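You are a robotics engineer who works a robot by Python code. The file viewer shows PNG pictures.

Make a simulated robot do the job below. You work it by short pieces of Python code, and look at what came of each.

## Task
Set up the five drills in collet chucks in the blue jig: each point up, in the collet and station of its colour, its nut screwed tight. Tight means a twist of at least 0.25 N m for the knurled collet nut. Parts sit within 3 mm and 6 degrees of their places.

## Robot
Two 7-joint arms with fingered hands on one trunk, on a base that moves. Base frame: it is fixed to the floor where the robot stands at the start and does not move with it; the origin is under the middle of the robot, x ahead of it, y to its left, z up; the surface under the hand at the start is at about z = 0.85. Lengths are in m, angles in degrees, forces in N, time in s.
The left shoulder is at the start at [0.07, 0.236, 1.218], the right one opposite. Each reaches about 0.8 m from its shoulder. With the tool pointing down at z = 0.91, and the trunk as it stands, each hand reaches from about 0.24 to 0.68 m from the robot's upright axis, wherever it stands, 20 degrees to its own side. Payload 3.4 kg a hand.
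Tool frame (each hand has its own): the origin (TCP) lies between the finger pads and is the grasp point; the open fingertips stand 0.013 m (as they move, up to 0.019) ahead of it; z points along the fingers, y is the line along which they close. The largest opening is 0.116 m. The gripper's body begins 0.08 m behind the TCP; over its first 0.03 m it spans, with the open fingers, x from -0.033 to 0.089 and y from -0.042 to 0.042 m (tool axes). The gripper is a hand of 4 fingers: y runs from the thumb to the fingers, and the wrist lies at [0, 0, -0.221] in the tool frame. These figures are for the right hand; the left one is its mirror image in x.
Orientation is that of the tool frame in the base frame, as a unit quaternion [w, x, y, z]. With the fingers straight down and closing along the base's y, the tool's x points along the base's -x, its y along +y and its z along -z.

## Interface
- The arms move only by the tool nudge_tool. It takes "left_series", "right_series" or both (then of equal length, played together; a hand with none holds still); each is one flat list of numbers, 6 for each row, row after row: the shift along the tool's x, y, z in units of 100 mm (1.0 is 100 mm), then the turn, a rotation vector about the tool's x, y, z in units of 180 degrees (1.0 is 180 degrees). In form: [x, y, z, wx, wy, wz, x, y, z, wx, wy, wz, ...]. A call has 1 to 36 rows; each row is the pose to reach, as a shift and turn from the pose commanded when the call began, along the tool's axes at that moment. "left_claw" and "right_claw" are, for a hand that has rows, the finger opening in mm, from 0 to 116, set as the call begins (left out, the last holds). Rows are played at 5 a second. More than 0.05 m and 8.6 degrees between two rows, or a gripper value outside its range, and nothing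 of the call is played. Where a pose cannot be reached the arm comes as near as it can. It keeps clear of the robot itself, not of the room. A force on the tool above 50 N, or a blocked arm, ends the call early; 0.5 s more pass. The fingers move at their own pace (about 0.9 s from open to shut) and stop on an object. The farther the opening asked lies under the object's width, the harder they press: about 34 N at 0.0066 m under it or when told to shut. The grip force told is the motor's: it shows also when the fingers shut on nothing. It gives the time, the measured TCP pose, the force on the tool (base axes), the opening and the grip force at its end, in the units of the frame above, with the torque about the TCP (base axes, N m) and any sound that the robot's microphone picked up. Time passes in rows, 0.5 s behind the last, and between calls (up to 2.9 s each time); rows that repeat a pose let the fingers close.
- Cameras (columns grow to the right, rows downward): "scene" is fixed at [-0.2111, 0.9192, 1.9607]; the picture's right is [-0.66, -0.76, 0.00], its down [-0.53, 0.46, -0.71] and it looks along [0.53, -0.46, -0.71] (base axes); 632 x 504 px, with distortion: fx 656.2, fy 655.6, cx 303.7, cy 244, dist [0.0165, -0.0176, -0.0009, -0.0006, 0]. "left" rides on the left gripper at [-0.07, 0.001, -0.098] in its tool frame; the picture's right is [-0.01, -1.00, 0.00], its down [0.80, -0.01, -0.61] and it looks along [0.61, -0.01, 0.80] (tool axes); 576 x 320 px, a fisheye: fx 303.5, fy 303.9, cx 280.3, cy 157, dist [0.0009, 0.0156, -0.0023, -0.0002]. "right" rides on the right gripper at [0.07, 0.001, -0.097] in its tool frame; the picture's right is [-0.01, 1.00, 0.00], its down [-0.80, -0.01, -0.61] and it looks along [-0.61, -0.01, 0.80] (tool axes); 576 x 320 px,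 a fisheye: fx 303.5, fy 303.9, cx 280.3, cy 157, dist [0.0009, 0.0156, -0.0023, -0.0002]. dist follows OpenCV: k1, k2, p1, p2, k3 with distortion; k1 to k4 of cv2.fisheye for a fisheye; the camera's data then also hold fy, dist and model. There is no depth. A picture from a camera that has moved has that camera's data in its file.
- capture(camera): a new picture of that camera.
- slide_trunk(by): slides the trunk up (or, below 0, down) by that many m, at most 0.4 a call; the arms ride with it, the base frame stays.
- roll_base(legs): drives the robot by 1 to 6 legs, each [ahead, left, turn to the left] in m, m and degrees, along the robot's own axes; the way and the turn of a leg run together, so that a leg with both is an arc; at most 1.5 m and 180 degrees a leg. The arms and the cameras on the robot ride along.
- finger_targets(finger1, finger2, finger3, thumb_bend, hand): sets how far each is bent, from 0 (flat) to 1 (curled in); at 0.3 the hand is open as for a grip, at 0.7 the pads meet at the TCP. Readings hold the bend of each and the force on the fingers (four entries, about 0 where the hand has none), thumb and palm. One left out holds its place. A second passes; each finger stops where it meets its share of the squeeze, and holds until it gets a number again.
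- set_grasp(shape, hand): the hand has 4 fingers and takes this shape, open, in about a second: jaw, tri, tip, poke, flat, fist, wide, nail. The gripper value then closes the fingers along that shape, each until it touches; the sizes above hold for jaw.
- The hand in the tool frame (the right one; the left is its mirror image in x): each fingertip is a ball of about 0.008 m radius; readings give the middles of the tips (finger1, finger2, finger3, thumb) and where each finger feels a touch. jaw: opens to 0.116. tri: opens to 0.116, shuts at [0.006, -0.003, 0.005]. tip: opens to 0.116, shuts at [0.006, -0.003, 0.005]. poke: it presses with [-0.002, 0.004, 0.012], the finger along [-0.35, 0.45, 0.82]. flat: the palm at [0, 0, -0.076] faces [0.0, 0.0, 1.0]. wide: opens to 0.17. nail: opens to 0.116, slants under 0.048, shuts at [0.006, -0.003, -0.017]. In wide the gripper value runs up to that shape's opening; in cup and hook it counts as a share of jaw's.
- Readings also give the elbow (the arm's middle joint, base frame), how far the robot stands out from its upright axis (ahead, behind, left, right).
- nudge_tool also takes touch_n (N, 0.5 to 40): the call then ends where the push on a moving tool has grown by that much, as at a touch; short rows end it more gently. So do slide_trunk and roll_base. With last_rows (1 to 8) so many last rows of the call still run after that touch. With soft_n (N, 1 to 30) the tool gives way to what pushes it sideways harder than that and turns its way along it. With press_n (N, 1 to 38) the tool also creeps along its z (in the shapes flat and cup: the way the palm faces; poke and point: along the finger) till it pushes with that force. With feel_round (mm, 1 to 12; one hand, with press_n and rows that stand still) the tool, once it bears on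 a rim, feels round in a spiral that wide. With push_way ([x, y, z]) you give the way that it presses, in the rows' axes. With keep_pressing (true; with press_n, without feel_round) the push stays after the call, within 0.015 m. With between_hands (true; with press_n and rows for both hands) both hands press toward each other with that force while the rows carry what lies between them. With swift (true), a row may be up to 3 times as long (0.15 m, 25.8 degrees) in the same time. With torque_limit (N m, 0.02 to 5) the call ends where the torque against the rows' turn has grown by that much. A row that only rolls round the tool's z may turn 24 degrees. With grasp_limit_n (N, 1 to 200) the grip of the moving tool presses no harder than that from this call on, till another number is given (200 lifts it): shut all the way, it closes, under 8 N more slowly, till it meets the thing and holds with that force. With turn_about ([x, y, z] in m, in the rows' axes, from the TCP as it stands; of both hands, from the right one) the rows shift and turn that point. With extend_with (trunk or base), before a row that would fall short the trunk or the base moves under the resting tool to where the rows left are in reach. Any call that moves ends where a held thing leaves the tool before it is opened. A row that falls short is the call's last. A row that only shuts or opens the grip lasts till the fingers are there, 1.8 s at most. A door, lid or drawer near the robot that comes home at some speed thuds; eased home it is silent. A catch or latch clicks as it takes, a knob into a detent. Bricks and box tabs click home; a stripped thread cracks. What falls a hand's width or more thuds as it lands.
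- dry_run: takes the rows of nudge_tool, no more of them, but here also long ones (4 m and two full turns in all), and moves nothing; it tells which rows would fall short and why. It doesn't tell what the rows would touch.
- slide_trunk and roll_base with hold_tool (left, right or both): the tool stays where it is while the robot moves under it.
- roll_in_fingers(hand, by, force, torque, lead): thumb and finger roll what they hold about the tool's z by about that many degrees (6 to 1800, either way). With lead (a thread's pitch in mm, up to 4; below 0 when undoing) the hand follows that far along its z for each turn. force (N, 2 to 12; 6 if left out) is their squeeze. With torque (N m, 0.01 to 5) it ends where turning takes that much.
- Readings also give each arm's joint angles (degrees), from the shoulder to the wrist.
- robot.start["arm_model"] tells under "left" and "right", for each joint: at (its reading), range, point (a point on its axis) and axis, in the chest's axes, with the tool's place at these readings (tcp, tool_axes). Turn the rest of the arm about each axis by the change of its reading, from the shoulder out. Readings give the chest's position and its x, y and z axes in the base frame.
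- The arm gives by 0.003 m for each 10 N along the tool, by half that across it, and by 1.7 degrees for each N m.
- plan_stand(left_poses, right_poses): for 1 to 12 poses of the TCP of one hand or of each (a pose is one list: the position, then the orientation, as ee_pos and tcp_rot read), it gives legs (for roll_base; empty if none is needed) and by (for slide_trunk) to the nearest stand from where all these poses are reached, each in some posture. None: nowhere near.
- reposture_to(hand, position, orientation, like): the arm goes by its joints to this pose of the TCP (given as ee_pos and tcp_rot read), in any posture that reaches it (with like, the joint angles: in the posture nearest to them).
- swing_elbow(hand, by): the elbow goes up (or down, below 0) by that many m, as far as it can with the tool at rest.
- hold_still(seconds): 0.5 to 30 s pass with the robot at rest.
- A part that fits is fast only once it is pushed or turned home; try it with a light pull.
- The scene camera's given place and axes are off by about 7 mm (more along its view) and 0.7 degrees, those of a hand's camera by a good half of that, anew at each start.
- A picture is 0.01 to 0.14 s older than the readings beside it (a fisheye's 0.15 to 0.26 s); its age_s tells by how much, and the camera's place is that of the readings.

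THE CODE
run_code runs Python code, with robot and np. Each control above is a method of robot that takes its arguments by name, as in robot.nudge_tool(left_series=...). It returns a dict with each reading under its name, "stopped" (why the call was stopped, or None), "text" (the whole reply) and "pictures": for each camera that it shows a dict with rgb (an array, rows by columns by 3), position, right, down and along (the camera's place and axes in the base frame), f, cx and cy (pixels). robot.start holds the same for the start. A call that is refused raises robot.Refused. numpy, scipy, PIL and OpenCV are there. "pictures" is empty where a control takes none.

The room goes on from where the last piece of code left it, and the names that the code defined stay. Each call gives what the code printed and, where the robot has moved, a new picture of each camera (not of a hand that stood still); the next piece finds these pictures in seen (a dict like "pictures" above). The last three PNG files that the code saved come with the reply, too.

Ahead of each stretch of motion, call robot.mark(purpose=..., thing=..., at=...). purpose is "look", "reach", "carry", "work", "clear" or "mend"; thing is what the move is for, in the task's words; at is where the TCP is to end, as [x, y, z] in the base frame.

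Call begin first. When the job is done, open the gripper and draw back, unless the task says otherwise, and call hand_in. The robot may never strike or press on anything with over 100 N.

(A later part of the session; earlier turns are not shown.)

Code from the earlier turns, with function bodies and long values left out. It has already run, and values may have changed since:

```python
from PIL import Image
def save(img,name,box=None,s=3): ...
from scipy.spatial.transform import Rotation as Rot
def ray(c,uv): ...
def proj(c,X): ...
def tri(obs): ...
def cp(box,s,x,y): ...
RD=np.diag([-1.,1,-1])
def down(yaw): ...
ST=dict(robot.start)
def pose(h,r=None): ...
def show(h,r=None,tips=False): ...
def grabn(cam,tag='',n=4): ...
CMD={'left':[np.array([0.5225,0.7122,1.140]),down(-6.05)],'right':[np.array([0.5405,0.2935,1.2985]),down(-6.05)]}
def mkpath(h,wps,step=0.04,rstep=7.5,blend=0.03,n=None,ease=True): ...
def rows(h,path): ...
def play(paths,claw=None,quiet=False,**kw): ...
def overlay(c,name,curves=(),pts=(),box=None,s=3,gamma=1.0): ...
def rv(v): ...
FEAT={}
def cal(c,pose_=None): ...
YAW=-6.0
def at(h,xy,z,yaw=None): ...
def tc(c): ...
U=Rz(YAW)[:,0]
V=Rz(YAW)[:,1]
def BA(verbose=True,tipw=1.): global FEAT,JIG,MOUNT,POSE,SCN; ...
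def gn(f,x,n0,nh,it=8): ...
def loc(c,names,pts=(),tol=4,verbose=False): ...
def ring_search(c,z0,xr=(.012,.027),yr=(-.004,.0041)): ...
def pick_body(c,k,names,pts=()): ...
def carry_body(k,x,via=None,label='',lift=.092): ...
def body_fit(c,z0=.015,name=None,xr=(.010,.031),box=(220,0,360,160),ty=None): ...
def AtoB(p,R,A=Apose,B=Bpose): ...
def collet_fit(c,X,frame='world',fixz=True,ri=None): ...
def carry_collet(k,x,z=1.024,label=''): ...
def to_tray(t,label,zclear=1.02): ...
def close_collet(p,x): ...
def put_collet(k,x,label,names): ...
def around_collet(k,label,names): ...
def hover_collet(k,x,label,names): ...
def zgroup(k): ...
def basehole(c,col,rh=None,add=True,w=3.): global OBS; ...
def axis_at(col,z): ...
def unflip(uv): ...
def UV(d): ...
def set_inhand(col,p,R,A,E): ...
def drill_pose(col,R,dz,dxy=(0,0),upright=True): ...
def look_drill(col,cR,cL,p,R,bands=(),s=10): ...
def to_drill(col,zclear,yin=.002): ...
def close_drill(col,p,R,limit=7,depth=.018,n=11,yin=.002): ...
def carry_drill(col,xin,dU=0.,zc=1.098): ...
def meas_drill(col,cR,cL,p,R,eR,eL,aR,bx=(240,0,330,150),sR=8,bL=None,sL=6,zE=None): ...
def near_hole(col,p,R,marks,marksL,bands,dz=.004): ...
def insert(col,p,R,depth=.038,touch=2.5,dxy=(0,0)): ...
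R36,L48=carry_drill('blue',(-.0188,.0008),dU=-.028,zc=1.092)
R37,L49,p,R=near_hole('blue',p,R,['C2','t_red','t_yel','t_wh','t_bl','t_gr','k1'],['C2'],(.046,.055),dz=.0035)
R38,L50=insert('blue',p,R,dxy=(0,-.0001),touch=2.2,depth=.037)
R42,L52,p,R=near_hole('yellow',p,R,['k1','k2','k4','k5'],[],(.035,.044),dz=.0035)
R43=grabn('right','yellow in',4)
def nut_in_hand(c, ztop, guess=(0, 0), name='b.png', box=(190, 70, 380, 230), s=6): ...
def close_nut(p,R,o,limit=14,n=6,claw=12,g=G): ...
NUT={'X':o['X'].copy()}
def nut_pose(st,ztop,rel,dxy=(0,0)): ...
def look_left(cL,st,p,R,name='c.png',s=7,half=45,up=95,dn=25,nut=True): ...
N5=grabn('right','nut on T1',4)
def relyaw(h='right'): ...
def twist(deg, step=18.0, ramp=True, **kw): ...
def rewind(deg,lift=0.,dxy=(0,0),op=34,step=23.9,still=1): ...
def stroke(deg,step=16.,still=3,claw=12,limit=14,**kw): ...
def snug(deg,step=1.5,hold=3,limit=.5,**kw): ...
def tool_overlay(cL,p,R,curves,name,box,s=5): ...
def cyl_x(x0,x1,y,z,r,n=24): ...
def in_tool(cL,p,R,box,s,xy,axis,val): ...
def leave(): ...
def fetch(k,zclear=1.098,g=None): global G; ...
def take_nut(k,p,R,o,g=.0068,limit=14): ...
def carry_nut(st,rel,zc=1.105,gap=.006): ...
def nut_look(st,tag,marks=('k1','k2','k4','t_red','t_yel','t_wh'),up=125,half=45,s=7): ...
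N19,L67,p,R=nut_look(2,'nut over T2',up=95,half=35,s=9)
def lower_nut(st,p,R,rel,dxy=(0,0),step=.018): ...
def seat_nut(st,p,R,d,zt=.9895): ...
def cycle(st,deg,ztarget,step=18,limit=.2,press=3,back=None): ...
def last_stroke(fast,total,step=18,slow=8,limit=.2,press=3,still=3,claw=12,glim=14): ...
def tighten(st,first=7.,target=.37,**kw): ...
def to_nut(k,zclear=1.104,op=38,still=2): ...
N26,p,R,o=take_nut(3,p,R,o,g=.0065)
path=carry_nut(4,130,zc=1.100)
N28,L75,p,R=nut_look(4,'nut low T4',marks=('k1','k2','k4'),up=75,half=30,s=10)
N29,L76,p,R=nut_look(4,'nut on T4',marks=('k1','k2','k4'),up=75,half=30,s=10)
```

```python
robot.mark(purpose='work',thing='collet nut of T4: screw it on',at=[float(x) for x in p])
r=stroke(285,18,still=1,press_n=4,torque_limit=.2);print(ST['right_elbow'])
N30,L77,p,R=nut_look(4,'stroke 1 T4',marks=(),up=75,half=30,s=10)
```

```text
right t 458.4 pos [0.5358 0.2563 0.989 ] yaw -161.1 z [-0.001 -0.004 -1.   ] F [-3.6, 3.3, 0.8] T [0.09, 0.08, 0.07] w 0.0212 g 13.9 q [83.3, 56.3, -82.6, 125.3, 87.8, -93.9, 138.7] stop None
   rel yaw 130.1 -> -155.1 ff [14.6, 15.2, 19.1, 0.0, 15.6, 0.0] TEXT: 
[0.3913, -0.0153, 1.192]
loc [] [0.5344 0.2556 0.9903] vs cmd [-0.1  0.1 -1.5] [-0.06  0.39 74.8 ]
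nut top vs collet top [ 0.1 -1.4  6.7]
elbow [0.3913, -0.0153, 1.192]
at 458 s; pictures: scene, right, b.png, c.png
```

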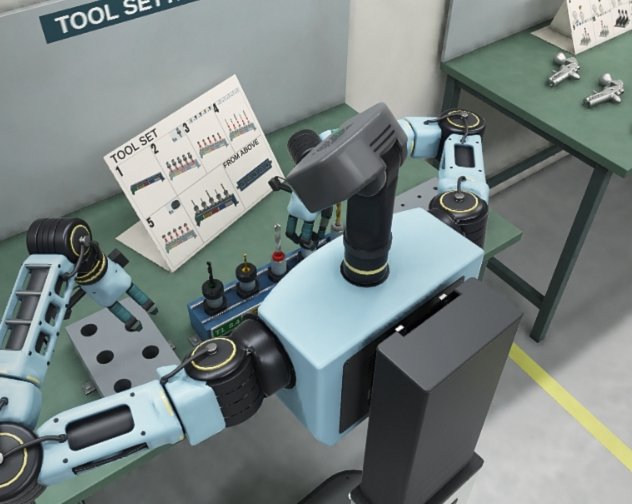

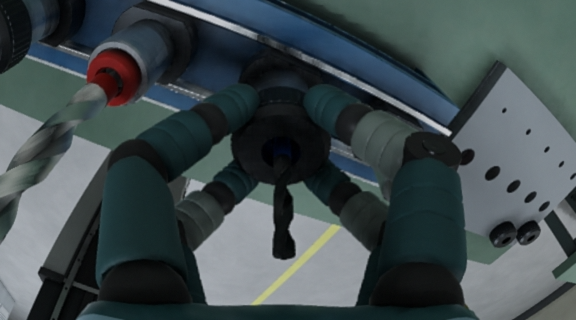

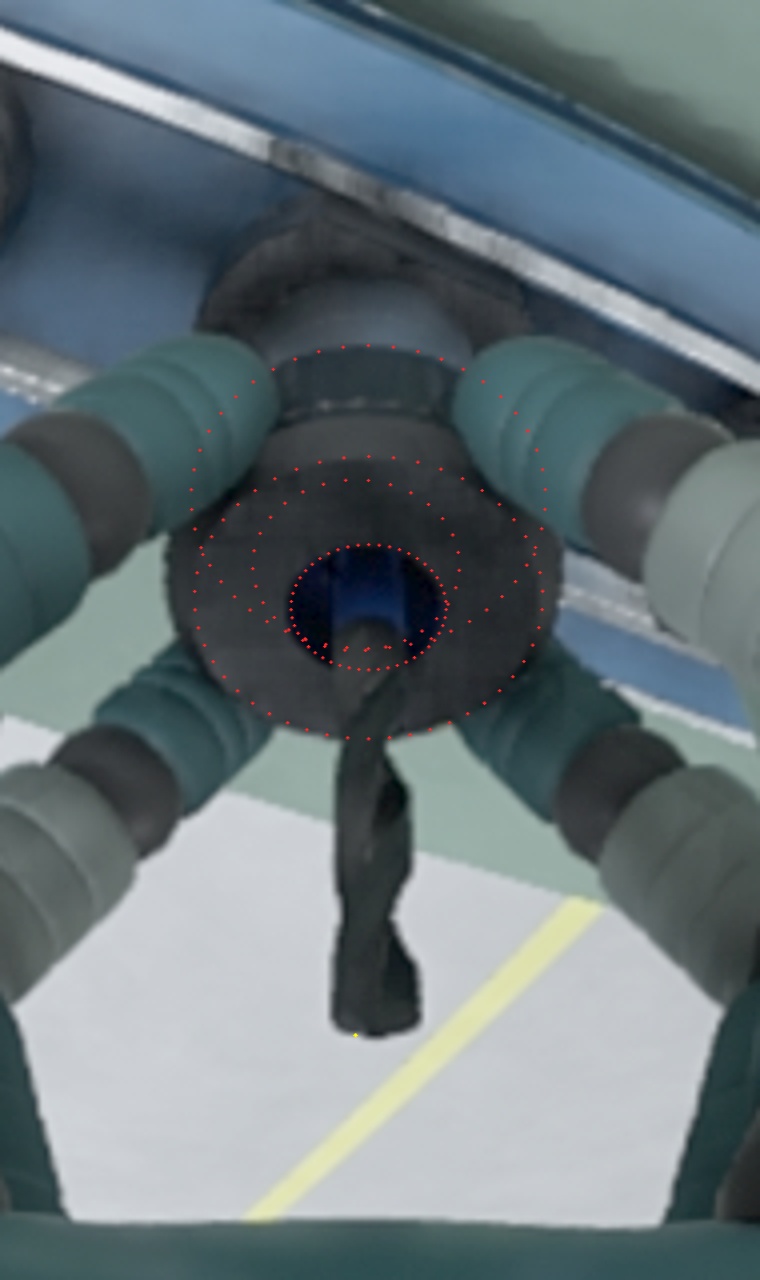

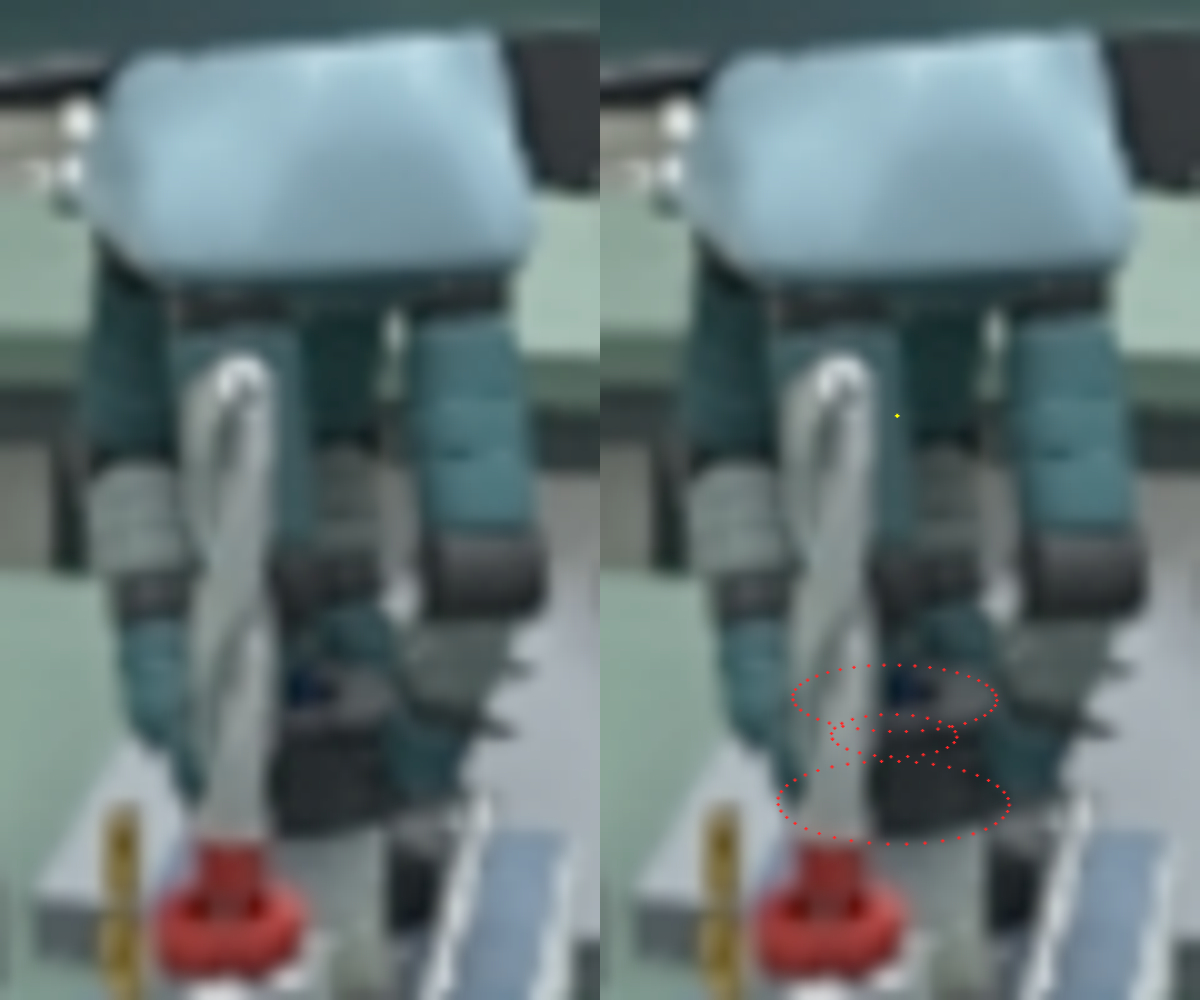

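```python
def cycle(st,deg,ztarget,step=18,limit=.2,press=3,back=None,dxy=(0,0)):
    z=pose('right')[0][2];lift=float(np.clip(ztarget-z+.001,.001,.005))
    rewind(back or deg,lift=lift,still=2,dxy=dxy);assert ST['right_elbow'][2]>1.13
    r=stroke(deg,step,still=3,press_n=press,torque_limit=limit);print('   elbow',ST['right_elbow']);return r
robot.mark(purpose='work',thing='collet nut of T4: screw it on',at=[float(x) for x in p])
TOT=285
for zt,dxy in((.9900,(-.0007,.0003)),(.9888,(0,0))):
    r=cycle(4,285,zt,dxy=dxy)
    if r['stopped']: break
    TOT+=285
print(TOT)
N31,L78,p,R=nut_look(4,'stroke 3 T4',marks=(),up=75,half=30,s=10)
```

```text
right t 461.9 pos [0.5349 0.2575 0.9896] yaw 124.2 z [-0.    -0.004 -1.   ] F [-0.2, 1.0, 0.6] T [0.0, 0.0, -0.02] w 0.0342 g 0.1 q [84.9, 56.4, -84.4, 125.5, 88.2, -93.0, -146.4] stop None
   rel yaw 130.2 ff [0.0, 0.0, 0.1, 0.0, 0.1, 0.0] 
right t 467.8 pos [0.5342 0.2573 0.987 ] yaw -161.0 z [ 0.001 -0.008 -1.   ] F [0.0, 1.2, 3.6] T [0.06, 0.04, 0.05] w 0.0256 g 14.3 q [72.6, 54.9, -71.9, 125.4, 83.7, -99.1, 138.3] stop None
   rel yaw 130.2 -> -155.0 ff [14.7, 13.3, 16.5, 0.1, 9.5, 0.0] TEXT: 
   elbow [0.3927, -0.0085, 1.1682]
right t 471.4 pos [0.5329 0.2569 0.9893] yaw 124.2 z [ 0.003 -0.006 -1.   ] F [0.1, 0.0, -0.7] T [-0.02, 0.02, -0.02] w 0.0343 g 0.0 q [76.4, 55.8, -75.5, 125.6, 85.3, -97.2, -146.6] stop None
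   rel yaw 130.2 ff [0.0, 0.1, 0.0, 0.0, 0.1, 0.0] 
right t 477.7 pos [0.5358 0.2569 0.9874] yaw -161.0 z [-0.001 -0.006 -1.   ] F [1.5, 2.2, 1.2] T [0.04, -0.02, 0.0] w 0.0244 g 13.7 q [62.6, 52.6, -61.1, 125.4, 80.1, -104.7, 137.3] stop None
   rel yaw 130.2 -> -155.0 ff [12.5, 11.0, 13.2, 0.1, 10.8, 0.1] TEXT: 
   elbow [0.3885, -0.0023, 1.1389]
855
loc [] [0.5345 0.257  0.9868] vs cmd [-0.   1.5 -5. ] [ 0.17  0.52 75.01]
nut top vs collet top [0.1 0.1 3.2]
elbow [0.3885, -0.0023, 1.1389]
at 478 s; pictures: scene, right, b.png, c.png
```

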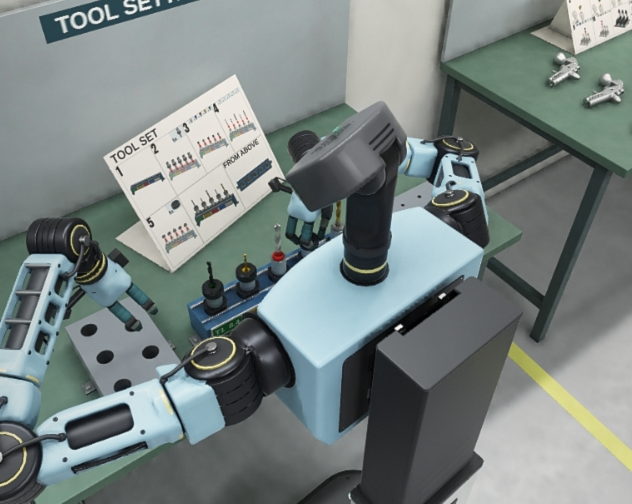

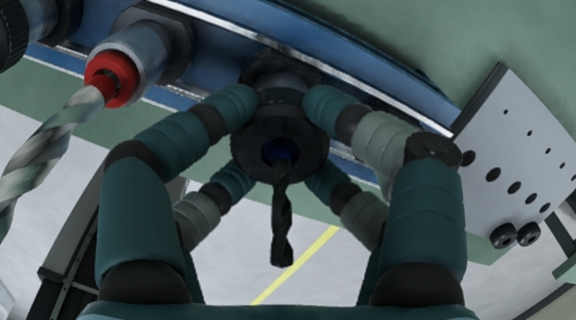

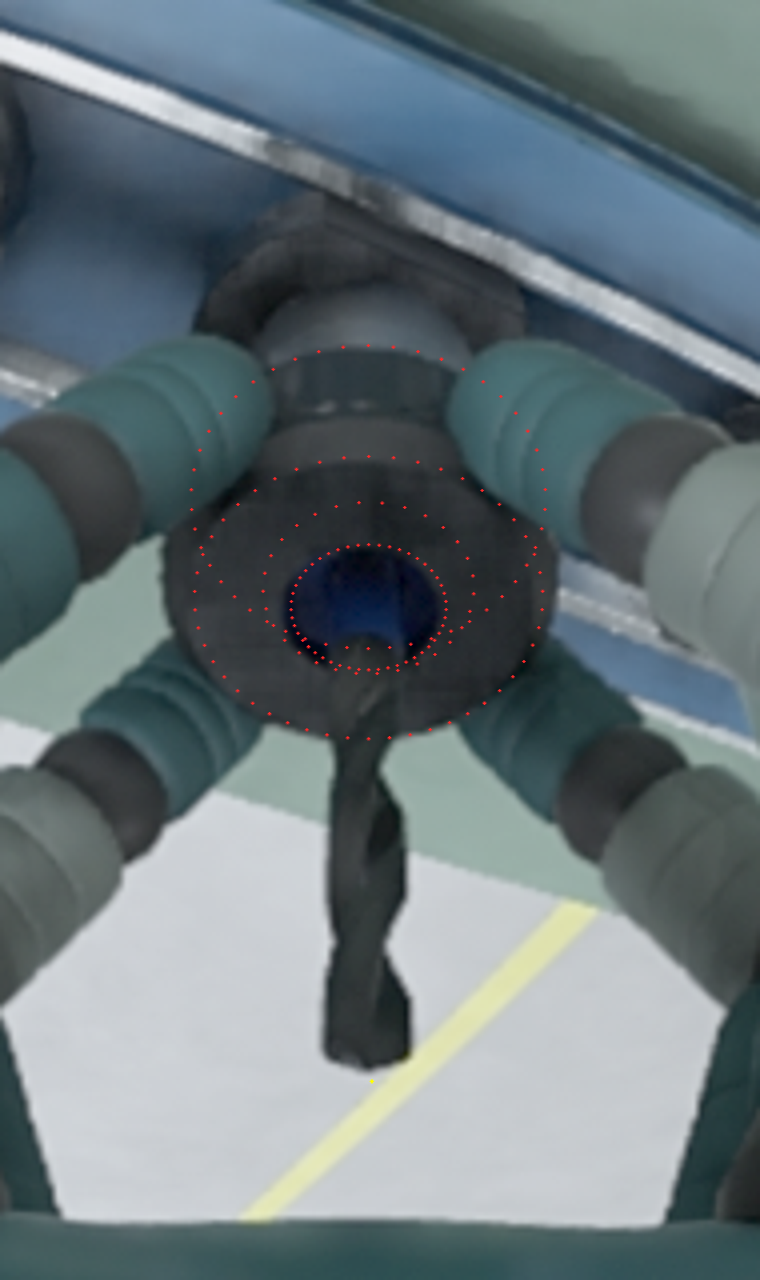

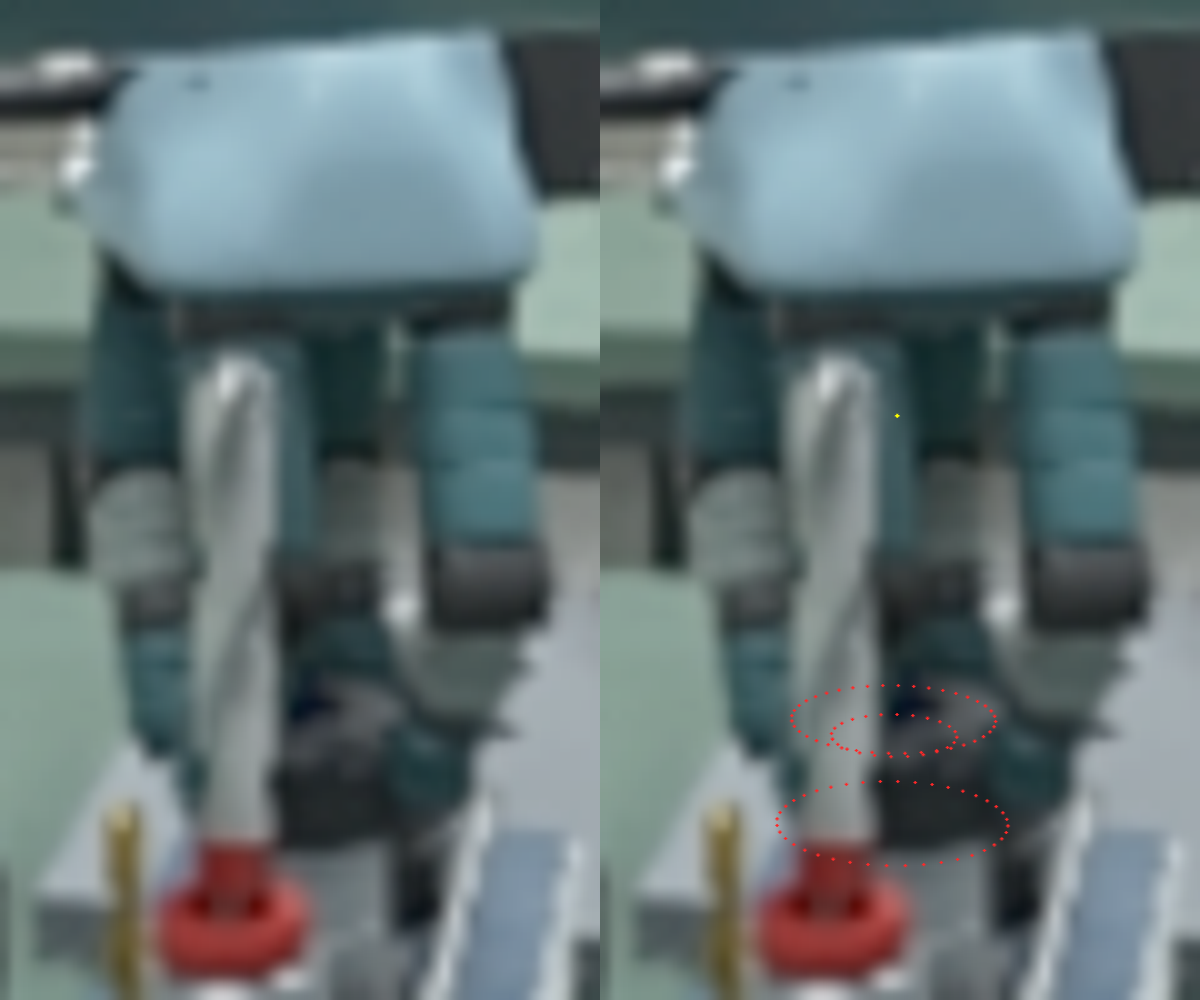

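```python
rewind(293,lift=.0025,still=2,dxy=(0,.0003))
robot.mark(purpose='work',thing='collet nut of T4: screw it tight',at=[float(x) for x in pose('right')[0]])
r=last_stroke(190,303)
N32,L79,p,R=nut_look(4,'stroke 4 T4',marks=(),up=75,half=30,s=10)
```

```text
right t 481.4 pos [0.5344 0.2563 0.9894] yaw 131.9 z [ 0.    -0.004 -1.   ] F [0.4, 0.4, 0.6] T [-0.01, 0.01, 0.02] w 0.0348 g 0.1 q [72.2, 54.9, -70.5, 125.5, 84.3, -99.9, -154.7] stop None
   rel yaw 137.9 ff [0.0, 0.0, 0.0, 0.0, 0.0, 0.0] 
right t 489.3 pos [0.5342 0.2568 0.9874] yaw -170.2 z [-0.002 -0.004 -1.   ] F [-1.6, 0.0, 1.8] T [0.05, -0.04, 0.16] w 0.0245 g 13.7 q [56.5, 49.9, -54.0, 125.4, 77.4, -109.2, 145.8] stop stopped in row 29 (right hand): the torque grew by the amount asked; the commanded pose is now the measured one
   rel yaw 137.9 -> -164.2 ff [12.3, 13.6, 15.3, 0.1, 11.6, 0.0] [0.3874, 0.0034, 1.1134]
loc [] [0.534  0.2568 0.9871] vs cmd [-0.5  1.3 -4.7] [ 0.18  0.45 65.59]
nut top vs collet top [-0.5 -0.1  3.4]
elbow [0.3874, 0.0034, 1.1134]
at 489 s; pictures: scene, right, b.png, c.png
```

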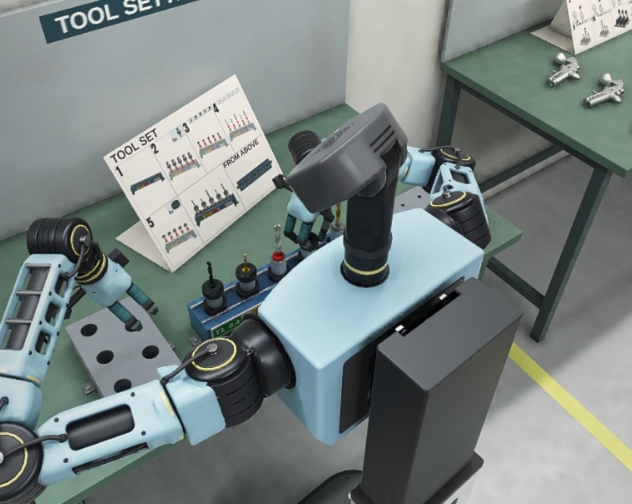

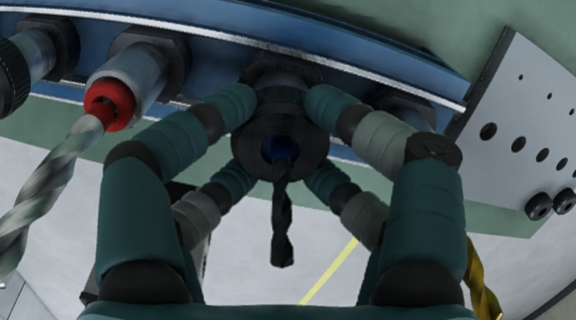

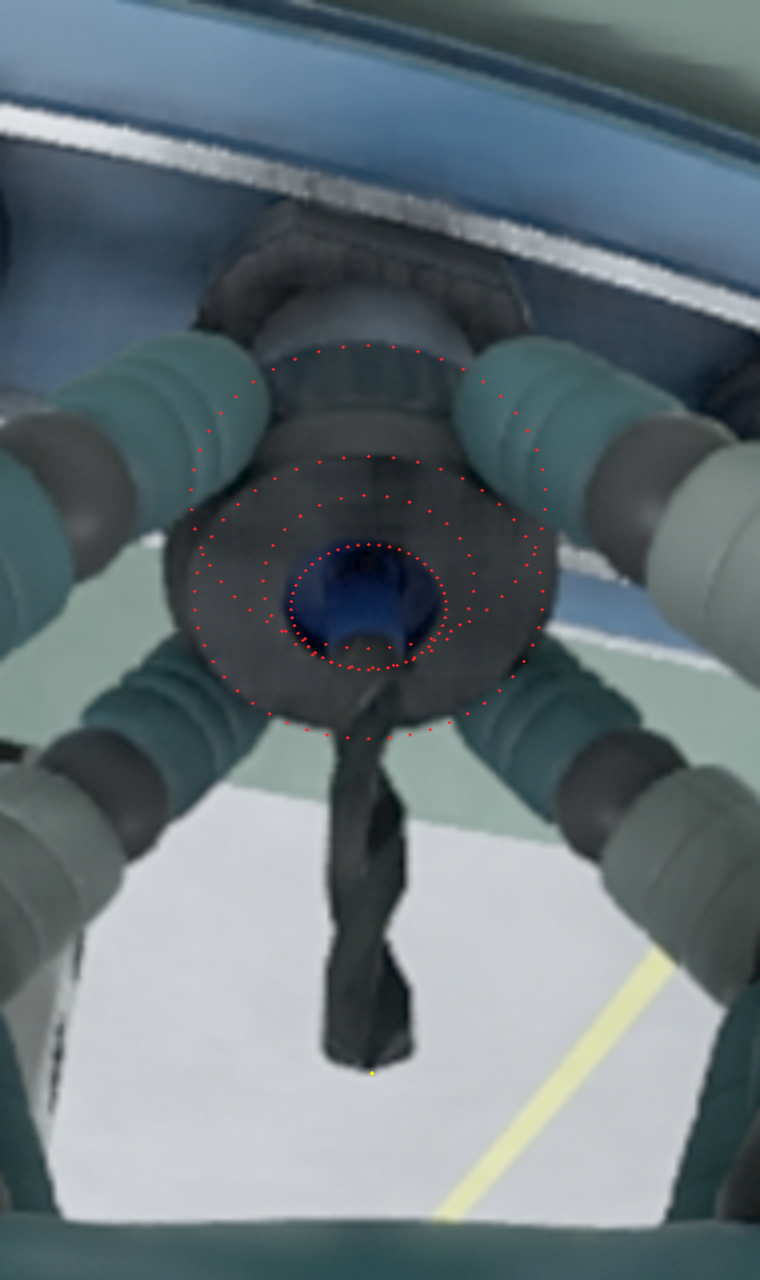

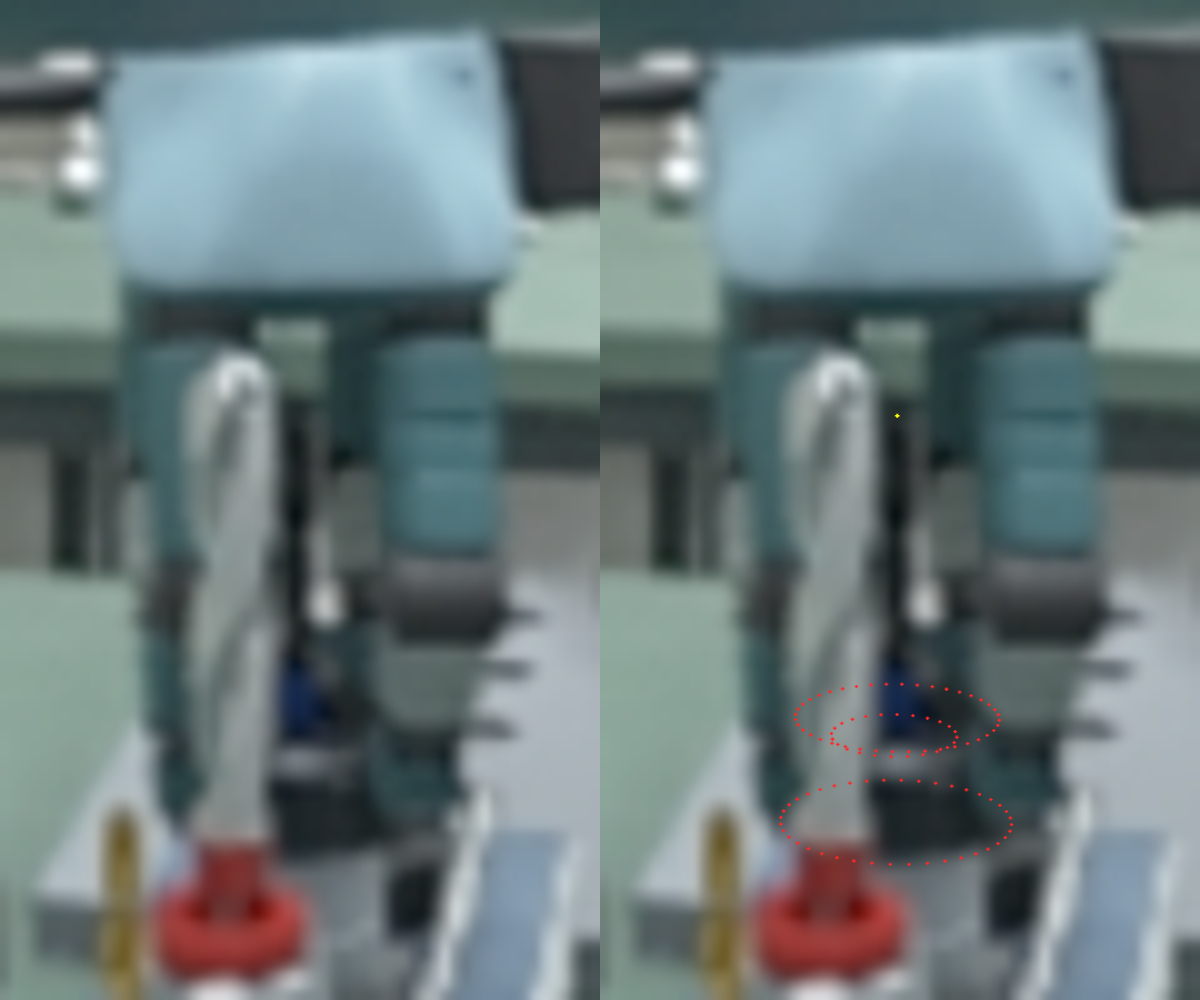

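```python
r=tighten(4,first=6.,target=.35)
```

```text
right t 491.2 pos [0.5342 0.2569 0.9874] yaw -175.9 z [-0.004 -0.004 -1.   ] F [-0.9, 0.8, -0.1] T [-0.01, -0.02, 0.27] w 0.0245 g 14.2 q [62.3, 52.3, -60.5, 125.4, 80.1, -105.2, 152.3] stop None
   rel yaw -164.2 -> -169.9 ff [15.2, 13.6, 18.2, 0.0, 11.8, 0.1] [('left_mean force', [-0.25, 0.27, 0.06]), ('right_mean force', [-1.03, 0.01, 0.96])]
right t 492.7 pos [0.5342 0.2568 0.9874] yaw -179.1 z [-0.002 -0.004 -1.   ] F [-1.6, 0.5, 1.1] T [-0.01, -0.07, 0.31] w 0.0243 g 13.8 q [62.1, 52.3, -60.3, 125.4, 80.1, -105.3, 155.3] stop None
   rel yaw -169.9 -> -173.1 ff [16.1, 13.3, 19.4, 0.0, 11.9, 0.0] [('left_mean force', [-0.15, -0.16, 0.05]), ('right_mean force', [-1.33, 0.54, 0.93])]
right t 494.6 pos [0.5342 0.2568 0.9874] yaw 174.6 z [-0.002 -0.002 -1.   ] F [-0.9, -0.3, 1.2] T [0.06, -0.07, 0.44] w 0.0248 g 14.0 q [61.7, 52.3, -59.9, 125.5, 79.9, -105.5, 161.5] stop None
   rel yaw -173.1 -> -179.4 ff [17.7, 12.9, 21.9, 0.1, 12.6, 0.0] [('left_mean force', [0.38, 0.19, 0.03]), ('right_mean force', [-1.19, 0.73, 0.55])]
[(np.float64(-169.87190304441296), 0.27), (np.float64(-173.08305519435345), 0.31), (np.float64(-179.38710801390187), 0.44)]
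at 495 s; pictures: scene, right
```

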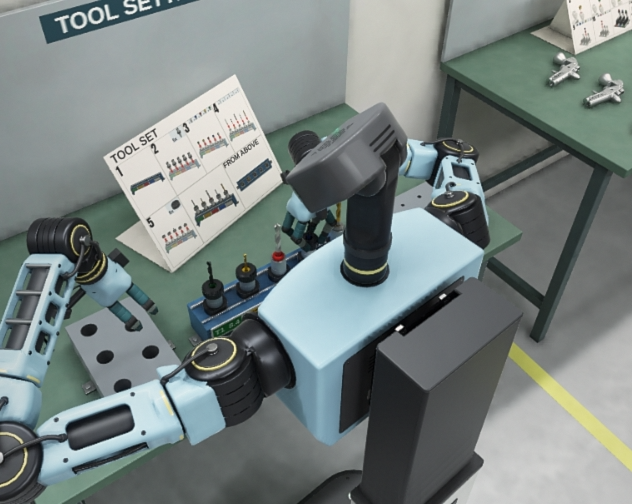

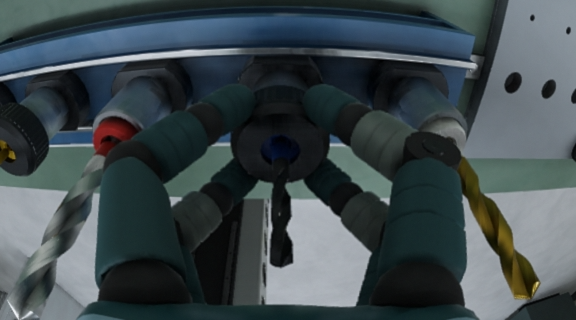

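```python
N33=grabn('right','T4 tight',4);loc(N33,['t_red','t_yel','t_wh'])
def tile(c,X,h=14,s=12):
    cc=cal(c);u=proj(cc,X);bx=(int(u[0])-h,int(u[1])-h,int(u[0])+h,int(u[1])+h)
    return overlay(c,None,pts=[proj(cc,X+[0,0,dz]) for dz in(-.002,0,.002)],box=bx,s=s,gamma=.8),bx
W=np.r_[FEAT['C5'][:2],1.064];Rd=np.r_[FEAT['C3'][:2],1.072]
a=[tile(c,W) for c in(N28,N33,R38,R37)];b=[tile(c,Rd) for c in(N19,R38,R43,R42)]
print([x[1] for x in a],[x[1] for x in b])
Image.fromarray(np.vstack([np.hstack([x[0] for x in a]),np.hstack([x[0] for x in b])])).save('a.png')
```

```text
loc ['t_red', 't_yel'] [0.5334 0.2557 0.9866] vs cmd [-1.1  0.3 -5.2] [ 0.22  0.35 50.68]
[(510, 72, 538, 100), (514, 285, 542, 313), (46, 154, 74, 182), (92, 102, 120, 130)] [(447, 45, 475, 73), (505, 160, 533, 188), (21, 195, 49, 223), (68, 128, 96, 156)]
at 495 s; pictures: a.png
```

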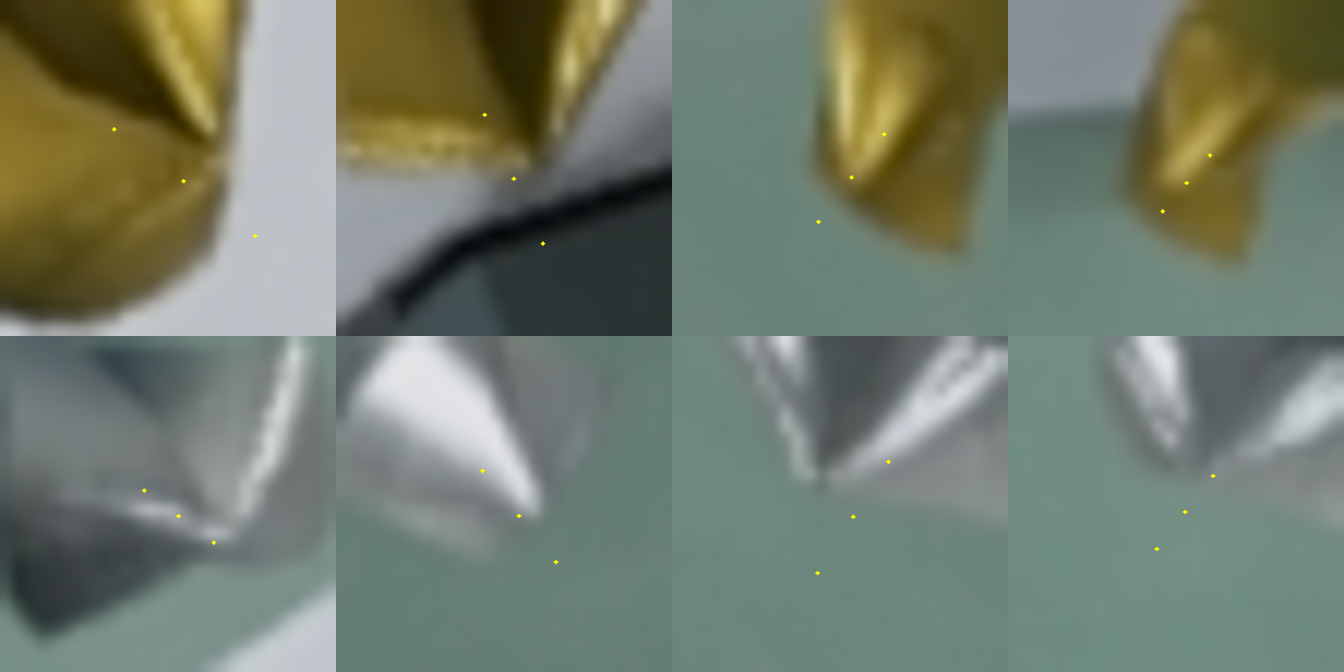

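```python
wv=[(222,152),(540-336,165),(852-672,190),(1165-1008,190)];rv_=[(228,540-336),(540-336,518-336),(820-672,484-336),(1190-1008,468-336)]
Wp,res=tri([(cal(c),cp(x[1],12,*q)) for c,x,q in zip((N28,N33,R38,R37),a,wv)]);print(Wp,UV(Wp-FEAT['C5']),res)
Rp,res=tri([(cal(c),cp(x[1],12,*q)) for c,x,q in zip((N19,R38,R43,R42),b,rv_)]);print(Rp,UV(Rp-FEAT['C3']),res)
# green point as seen in the tool frame at T1 (palm clearance reference)
t=tc(N5);d=ray(t,cp((190,0),4,355,1212));o_=t['position'];print('green apex in hand (x=0..1)',[(o_+d*(x-o_[0])/d[0])*1000 for x in(0,.001)],POSE[N5['id']][0])
print('palm edge ray',[(o_+ray(t,cp((190,0),4,355,1220))*(x-o_[0])/ray(t,cp((190,0),4,355,1220))[0])*1000 for x in(-.033,-.028,-.02)])
```

```text
[0.5261 0.1792 1.0641] [ 0.3218 -0.6967 79.325 ] [array([-1.2, -0.7]), array([-0.1,  0.4]), array([-1.3, -0.2]), array([0.6, 0.2])]
[0.5396 0.3349 1.0723] [-1.1087 -0.1992 87.4945] [array([-2.2,  0.5]), array([-0.4, -2.3]), array([0.3, 0.8]), array([-2.1,  1.7])]
green apex in hand (x=0..1) [array([ 0.    , -0.2043, 68.0097]), array([ 1.    , -0.2141, 67.5384])] [0.5565 0.4896 0.9889]
palm edge ray [array([-33.    ,   0.1212,  83.8872]), array([-28.    ,   0.0724,  81.5705]), array([-20.    ,  -0.0057,  77.8637])]
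at 495 s; pictures: none, as the robot has not moved
```

```python
def trapez(h,wps,step=.042,rstep=8.4,up=2.,dn=4.):
    fine=mkpath(h,wps,step=step/20,rstep=rstep/20,ease=False);c=len(fine)/20
    N=int(np.ceil(c+(up+dn)/2));g=np.linspace(0,N,2000);v=np.minimum(1,np.minimum(g/up+.1,(N-g)/dn+.03));S=np.r_[0,np.cumsum((v[1:]+v[:-1])/2)]
    u=np.interp(np.arange(1,N+1),g,S/S[-1]);fine=[tuple(CMD[h])]+fine;out=[]
    for x in u*(len(fine)-1):
        i=min(int(x),len(fine)-2);f=x-i;a,b=fine[i],fine[i+1];out.append((a[0]+(b[0]-a[0])*f,rv(Rot.from_matrix(b[1]@a[1].T).as_rotvec()*f)@a[1]))
    return out
def to_nut(k,y0,zclear=1.104,op=38,still=2):
    n=FEAT['n%d'%k];t=at('right',n,.913)
    p,R=CMD['right'];robot.mark(purpose='clear',thing='finished station',at=list(np.r_[p[:2],zclear]))
    v5=(p-FEAT['h5'])@V;l0=v5+.06;l1=(FEAT['h5']-n)@V-.06
    w=[(np.r_[p[:2],zclear+.006],R,.016),(np.r_[(p-V*l0-.06*U)[:2],zclear],down(YAW+y0*l1/(l0+l1)*.95),.05),(np.r_[t[0][:2],t[0][2]+.08],t[1],.04),t]
    path=[(p,R)]*still+trapez('right',w,rstep=8.3);path+=[path[-1]]*2;print(len(path),'rows')
    dd=robot.dry_run(right_series=rows('right',path))['text'];assert dd.startswith('every row'),dd
    robot.mark(purpose='reach',thing='collet nut',at=list(t[0]-[0,0,.026]))
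    r=play({'right':path},{'right':op});assert not r['stopped']
    c=grabn('right','over n%d'%k,4)
    p,R=loc(c,['t_red','t_yel','t_wh','t_gr','t_bl']+['n%d'%j for j in range(k,6)])
    x=RD@R.T@(n-p);print(x);o=nut_in_hand(c,x[2],x[:2],box=(190,40,380,200));return c,p,R,o
leave()
N34,p,R,o=to_nut(4,-180.,zclear=1.098);print(ST['right_elbow'])
L80=grabn('left','T4 done',4);POSE[L80['id']]=POSE[L48['id']];save(L80['rgb'][::-1,::-1].copy(),'c.png',(245,25,335,205),7)
```

```text
34 rows
Traceback (most recent call last):
  File "code170", line 21, in <module>
    N34,p,R,o=to_nut(4,-180.,zclear=1.098);print(ST['right_elbow'])
              ~~~~~~^^^^^^^^^^^^^^^^^^^^^^
  File "code170", line 14, in to_nut
    dd=robot.dry_run(right_series=rows('right',path))['text'];assert dd.startswith('every row'),dd
                                                                     ~~~~~~~~~~~~~^^^^^^^^^^^^^
AssertionError: right hand would fall short: row 28, 29, 30, 31, 32, 33, 34 (row 28: joint 2, 7 at its end (1 is at the shoulder); short by 0.0 m and 63.0 degrees; another posture of the arm reaches the last pose; with extend_with the robot looks for a place from which the rows are in reach)
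right fingertips at the last pose, as now bent (base frame): [[0.404, -0.114, 0.909], [0.442, -0.116, 0.91], [0.439, -0.152, 0.909], [0.401, -0.148, 0.909]]
at 495 s; pictures: scene
```

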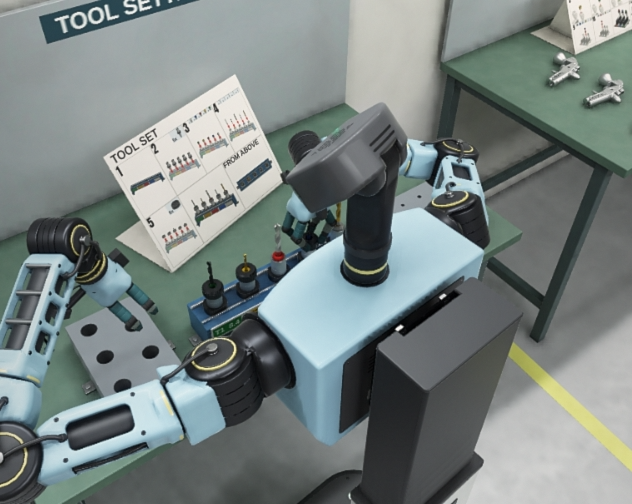

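```python
def rows(h,path):
    p0,R0_=CMD[h];o=[];prev=np.zeros(3)
    for p,R in path:
        w=Rot.from_matrix(R0_.T@R).as_rotvec();a=np.linalg.norm(w)
        if a>1e-6:
            w2=w*(a-2*np.pi)/a
            if np.linalg.norm(w2-prev)<np.linalg.norm(w-prev): w=w2
        prev=w;o+=list(R0_.T@(p-p0)*10)+list(w/np.pi)
    return [float(x) for x in o]
N34,p,R,o=to_nut(4,-180.,zclear=1.098);print(ST['right_elbow'])
L80=grabn('left','T4 done',4);POSE[L80['id']]=POSE[L48['id']];save(L80['rgb'][::-1,::-1].copy(),'c.png',(245,25,335,205),7)
```

```text
34 rows
right t 502.6 pos [ 0.4197 -0.1316  0.9121] yaw -6.0 z [-0.    -0.006 -1.   ] F [0.0, -0.5, 0.1] T [0.0, 0.03, 0.02] w 0.0374 g 0.2 q [74.9, 112.8, -92.9, 105.6, 90.9, -72.1, -92.5] stop None
   meas-cmd mm [-0.1 -0.2 -0.9] rot [-0.34  0.02  0.04]
loc ['t_red', 't_yel', 't_wh', 't_gr', 't_bl', 'n4', 'n5'] [ 0.4209 -0.1321  0.9126] vs cmd [ 1.1 -0.7 -0.4] [-0.24 -0.01  0.  ]
[-0.0012  0.0007 -0.0238]
nut in hand [ -1.16   0.72 -23.81] r 8.05 mad 0.11
[0.138, -0.056, 1.2276]
at 503 s; pictures: scene, right, b.png, c.png
```

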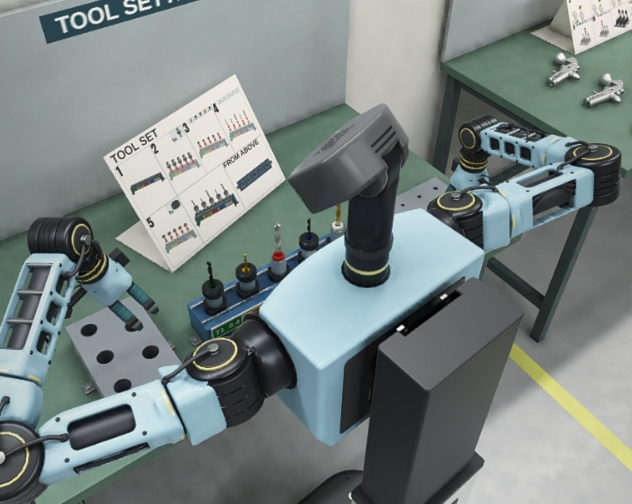

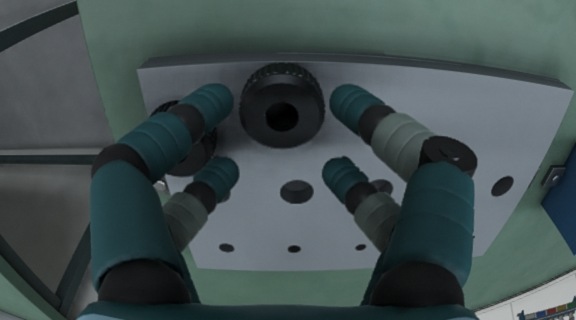

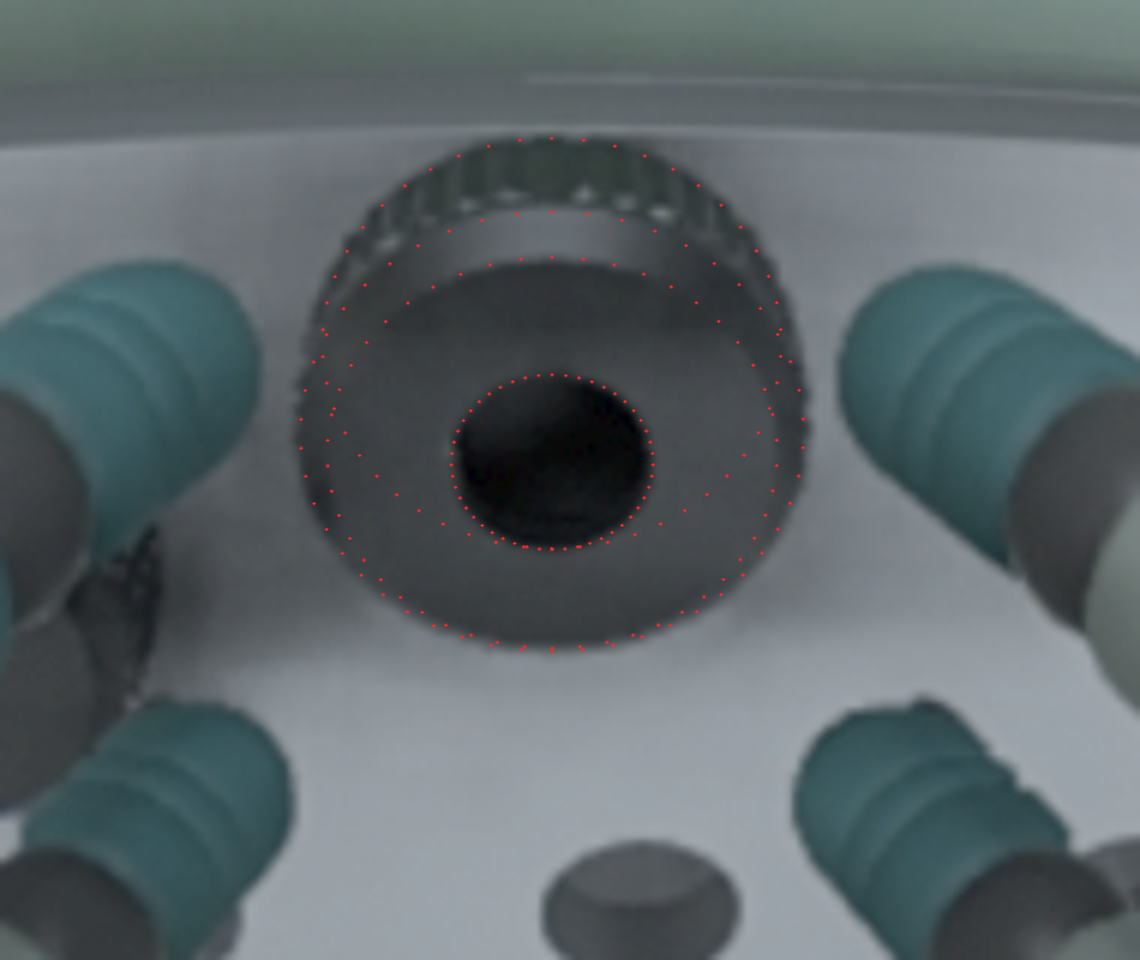

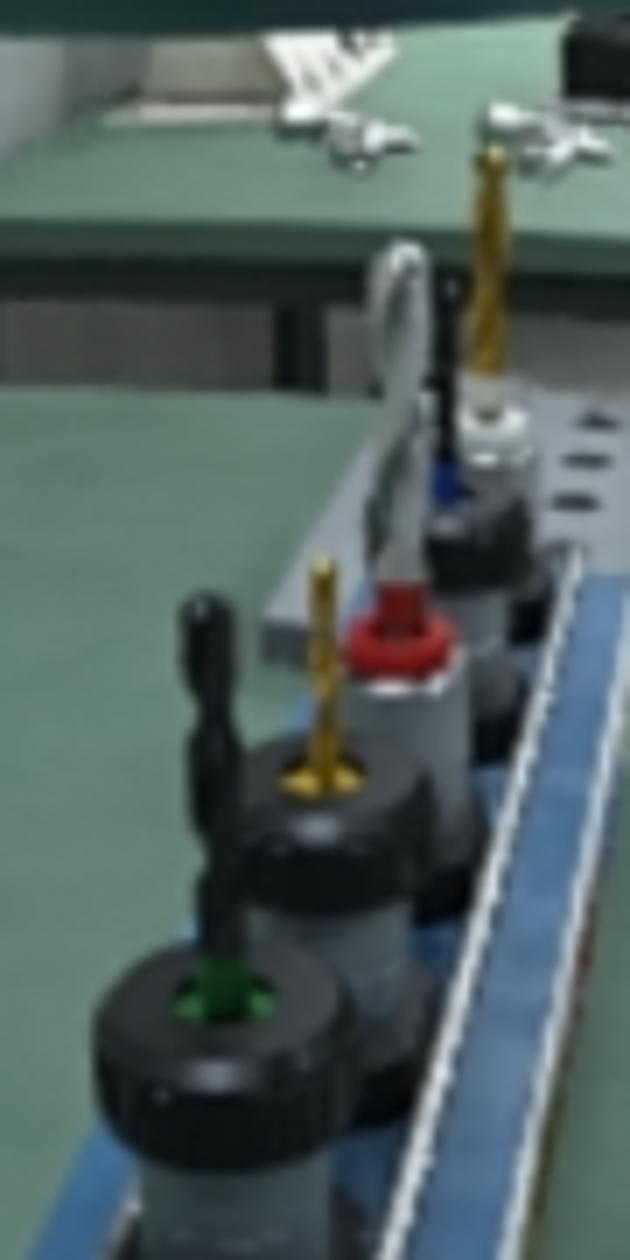

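```python
N35,p,R,o=take_nut(4,p,R,o,g=.0048)
```

```text
right t 503.8 pos [ 0.4211 -0.1315  0.8891] yaw -6.0 z [ 0.002  0.002 -1.   ] F [0.2, 0.5, 1.4] T [0.01, -0.01, 0.04] w 0.0374 g 0.0 q [73.6, 111.3, -96.0, 104.1, 90.9, -67.7, -92.8] stop None
   meas-cmd mm [ 1.3 -0.2  0.4] rot [ 0.11 -0.12  0.04]
right t 505.2 pos [ 0.4209 -0.1317  0.8886] yaw -6.0 z [ 0.002  0.002 -1.   ] F [0.2, 0.8, 0.5] T [0.0, 0.01, -0.02] w 0.0233 g 9.6 q [73.6, 111.3, -96.1, 104.1, 90.9, -67.6, -92.8] stop None
   tips [[0.0196, 0.0193, 0.0034], [-0.0187, 0.0178, 0.0034], [-0.0185, -0.0166, 0.0038], [0.0188, -0.0181, 0.0044]] ff [7.7, 7.8, 7.6, 0.1, 7.7, 0.0] bend [0.63, 0.63, 0.64, 0.62]
[[0.0154, 0.0147, 0.0037], [-0.0154, 0.0137, 0.0035], [-0.0149, -0.0141, 0.0041], [0.0155, -0.0141, 0.0042]]
loc ['t_red', 't_yel', 't_gr'] [ 0.4214 -0.1319  0.8889] vs cmd [ 1.5 -0.6  0.1] [ 0.08 -0.24  0.02]
nut in hand [ 0.26  0.56 -0.04] r 8.14 mad 0.10
at 505 s; pictures: scene, right, b.png
```

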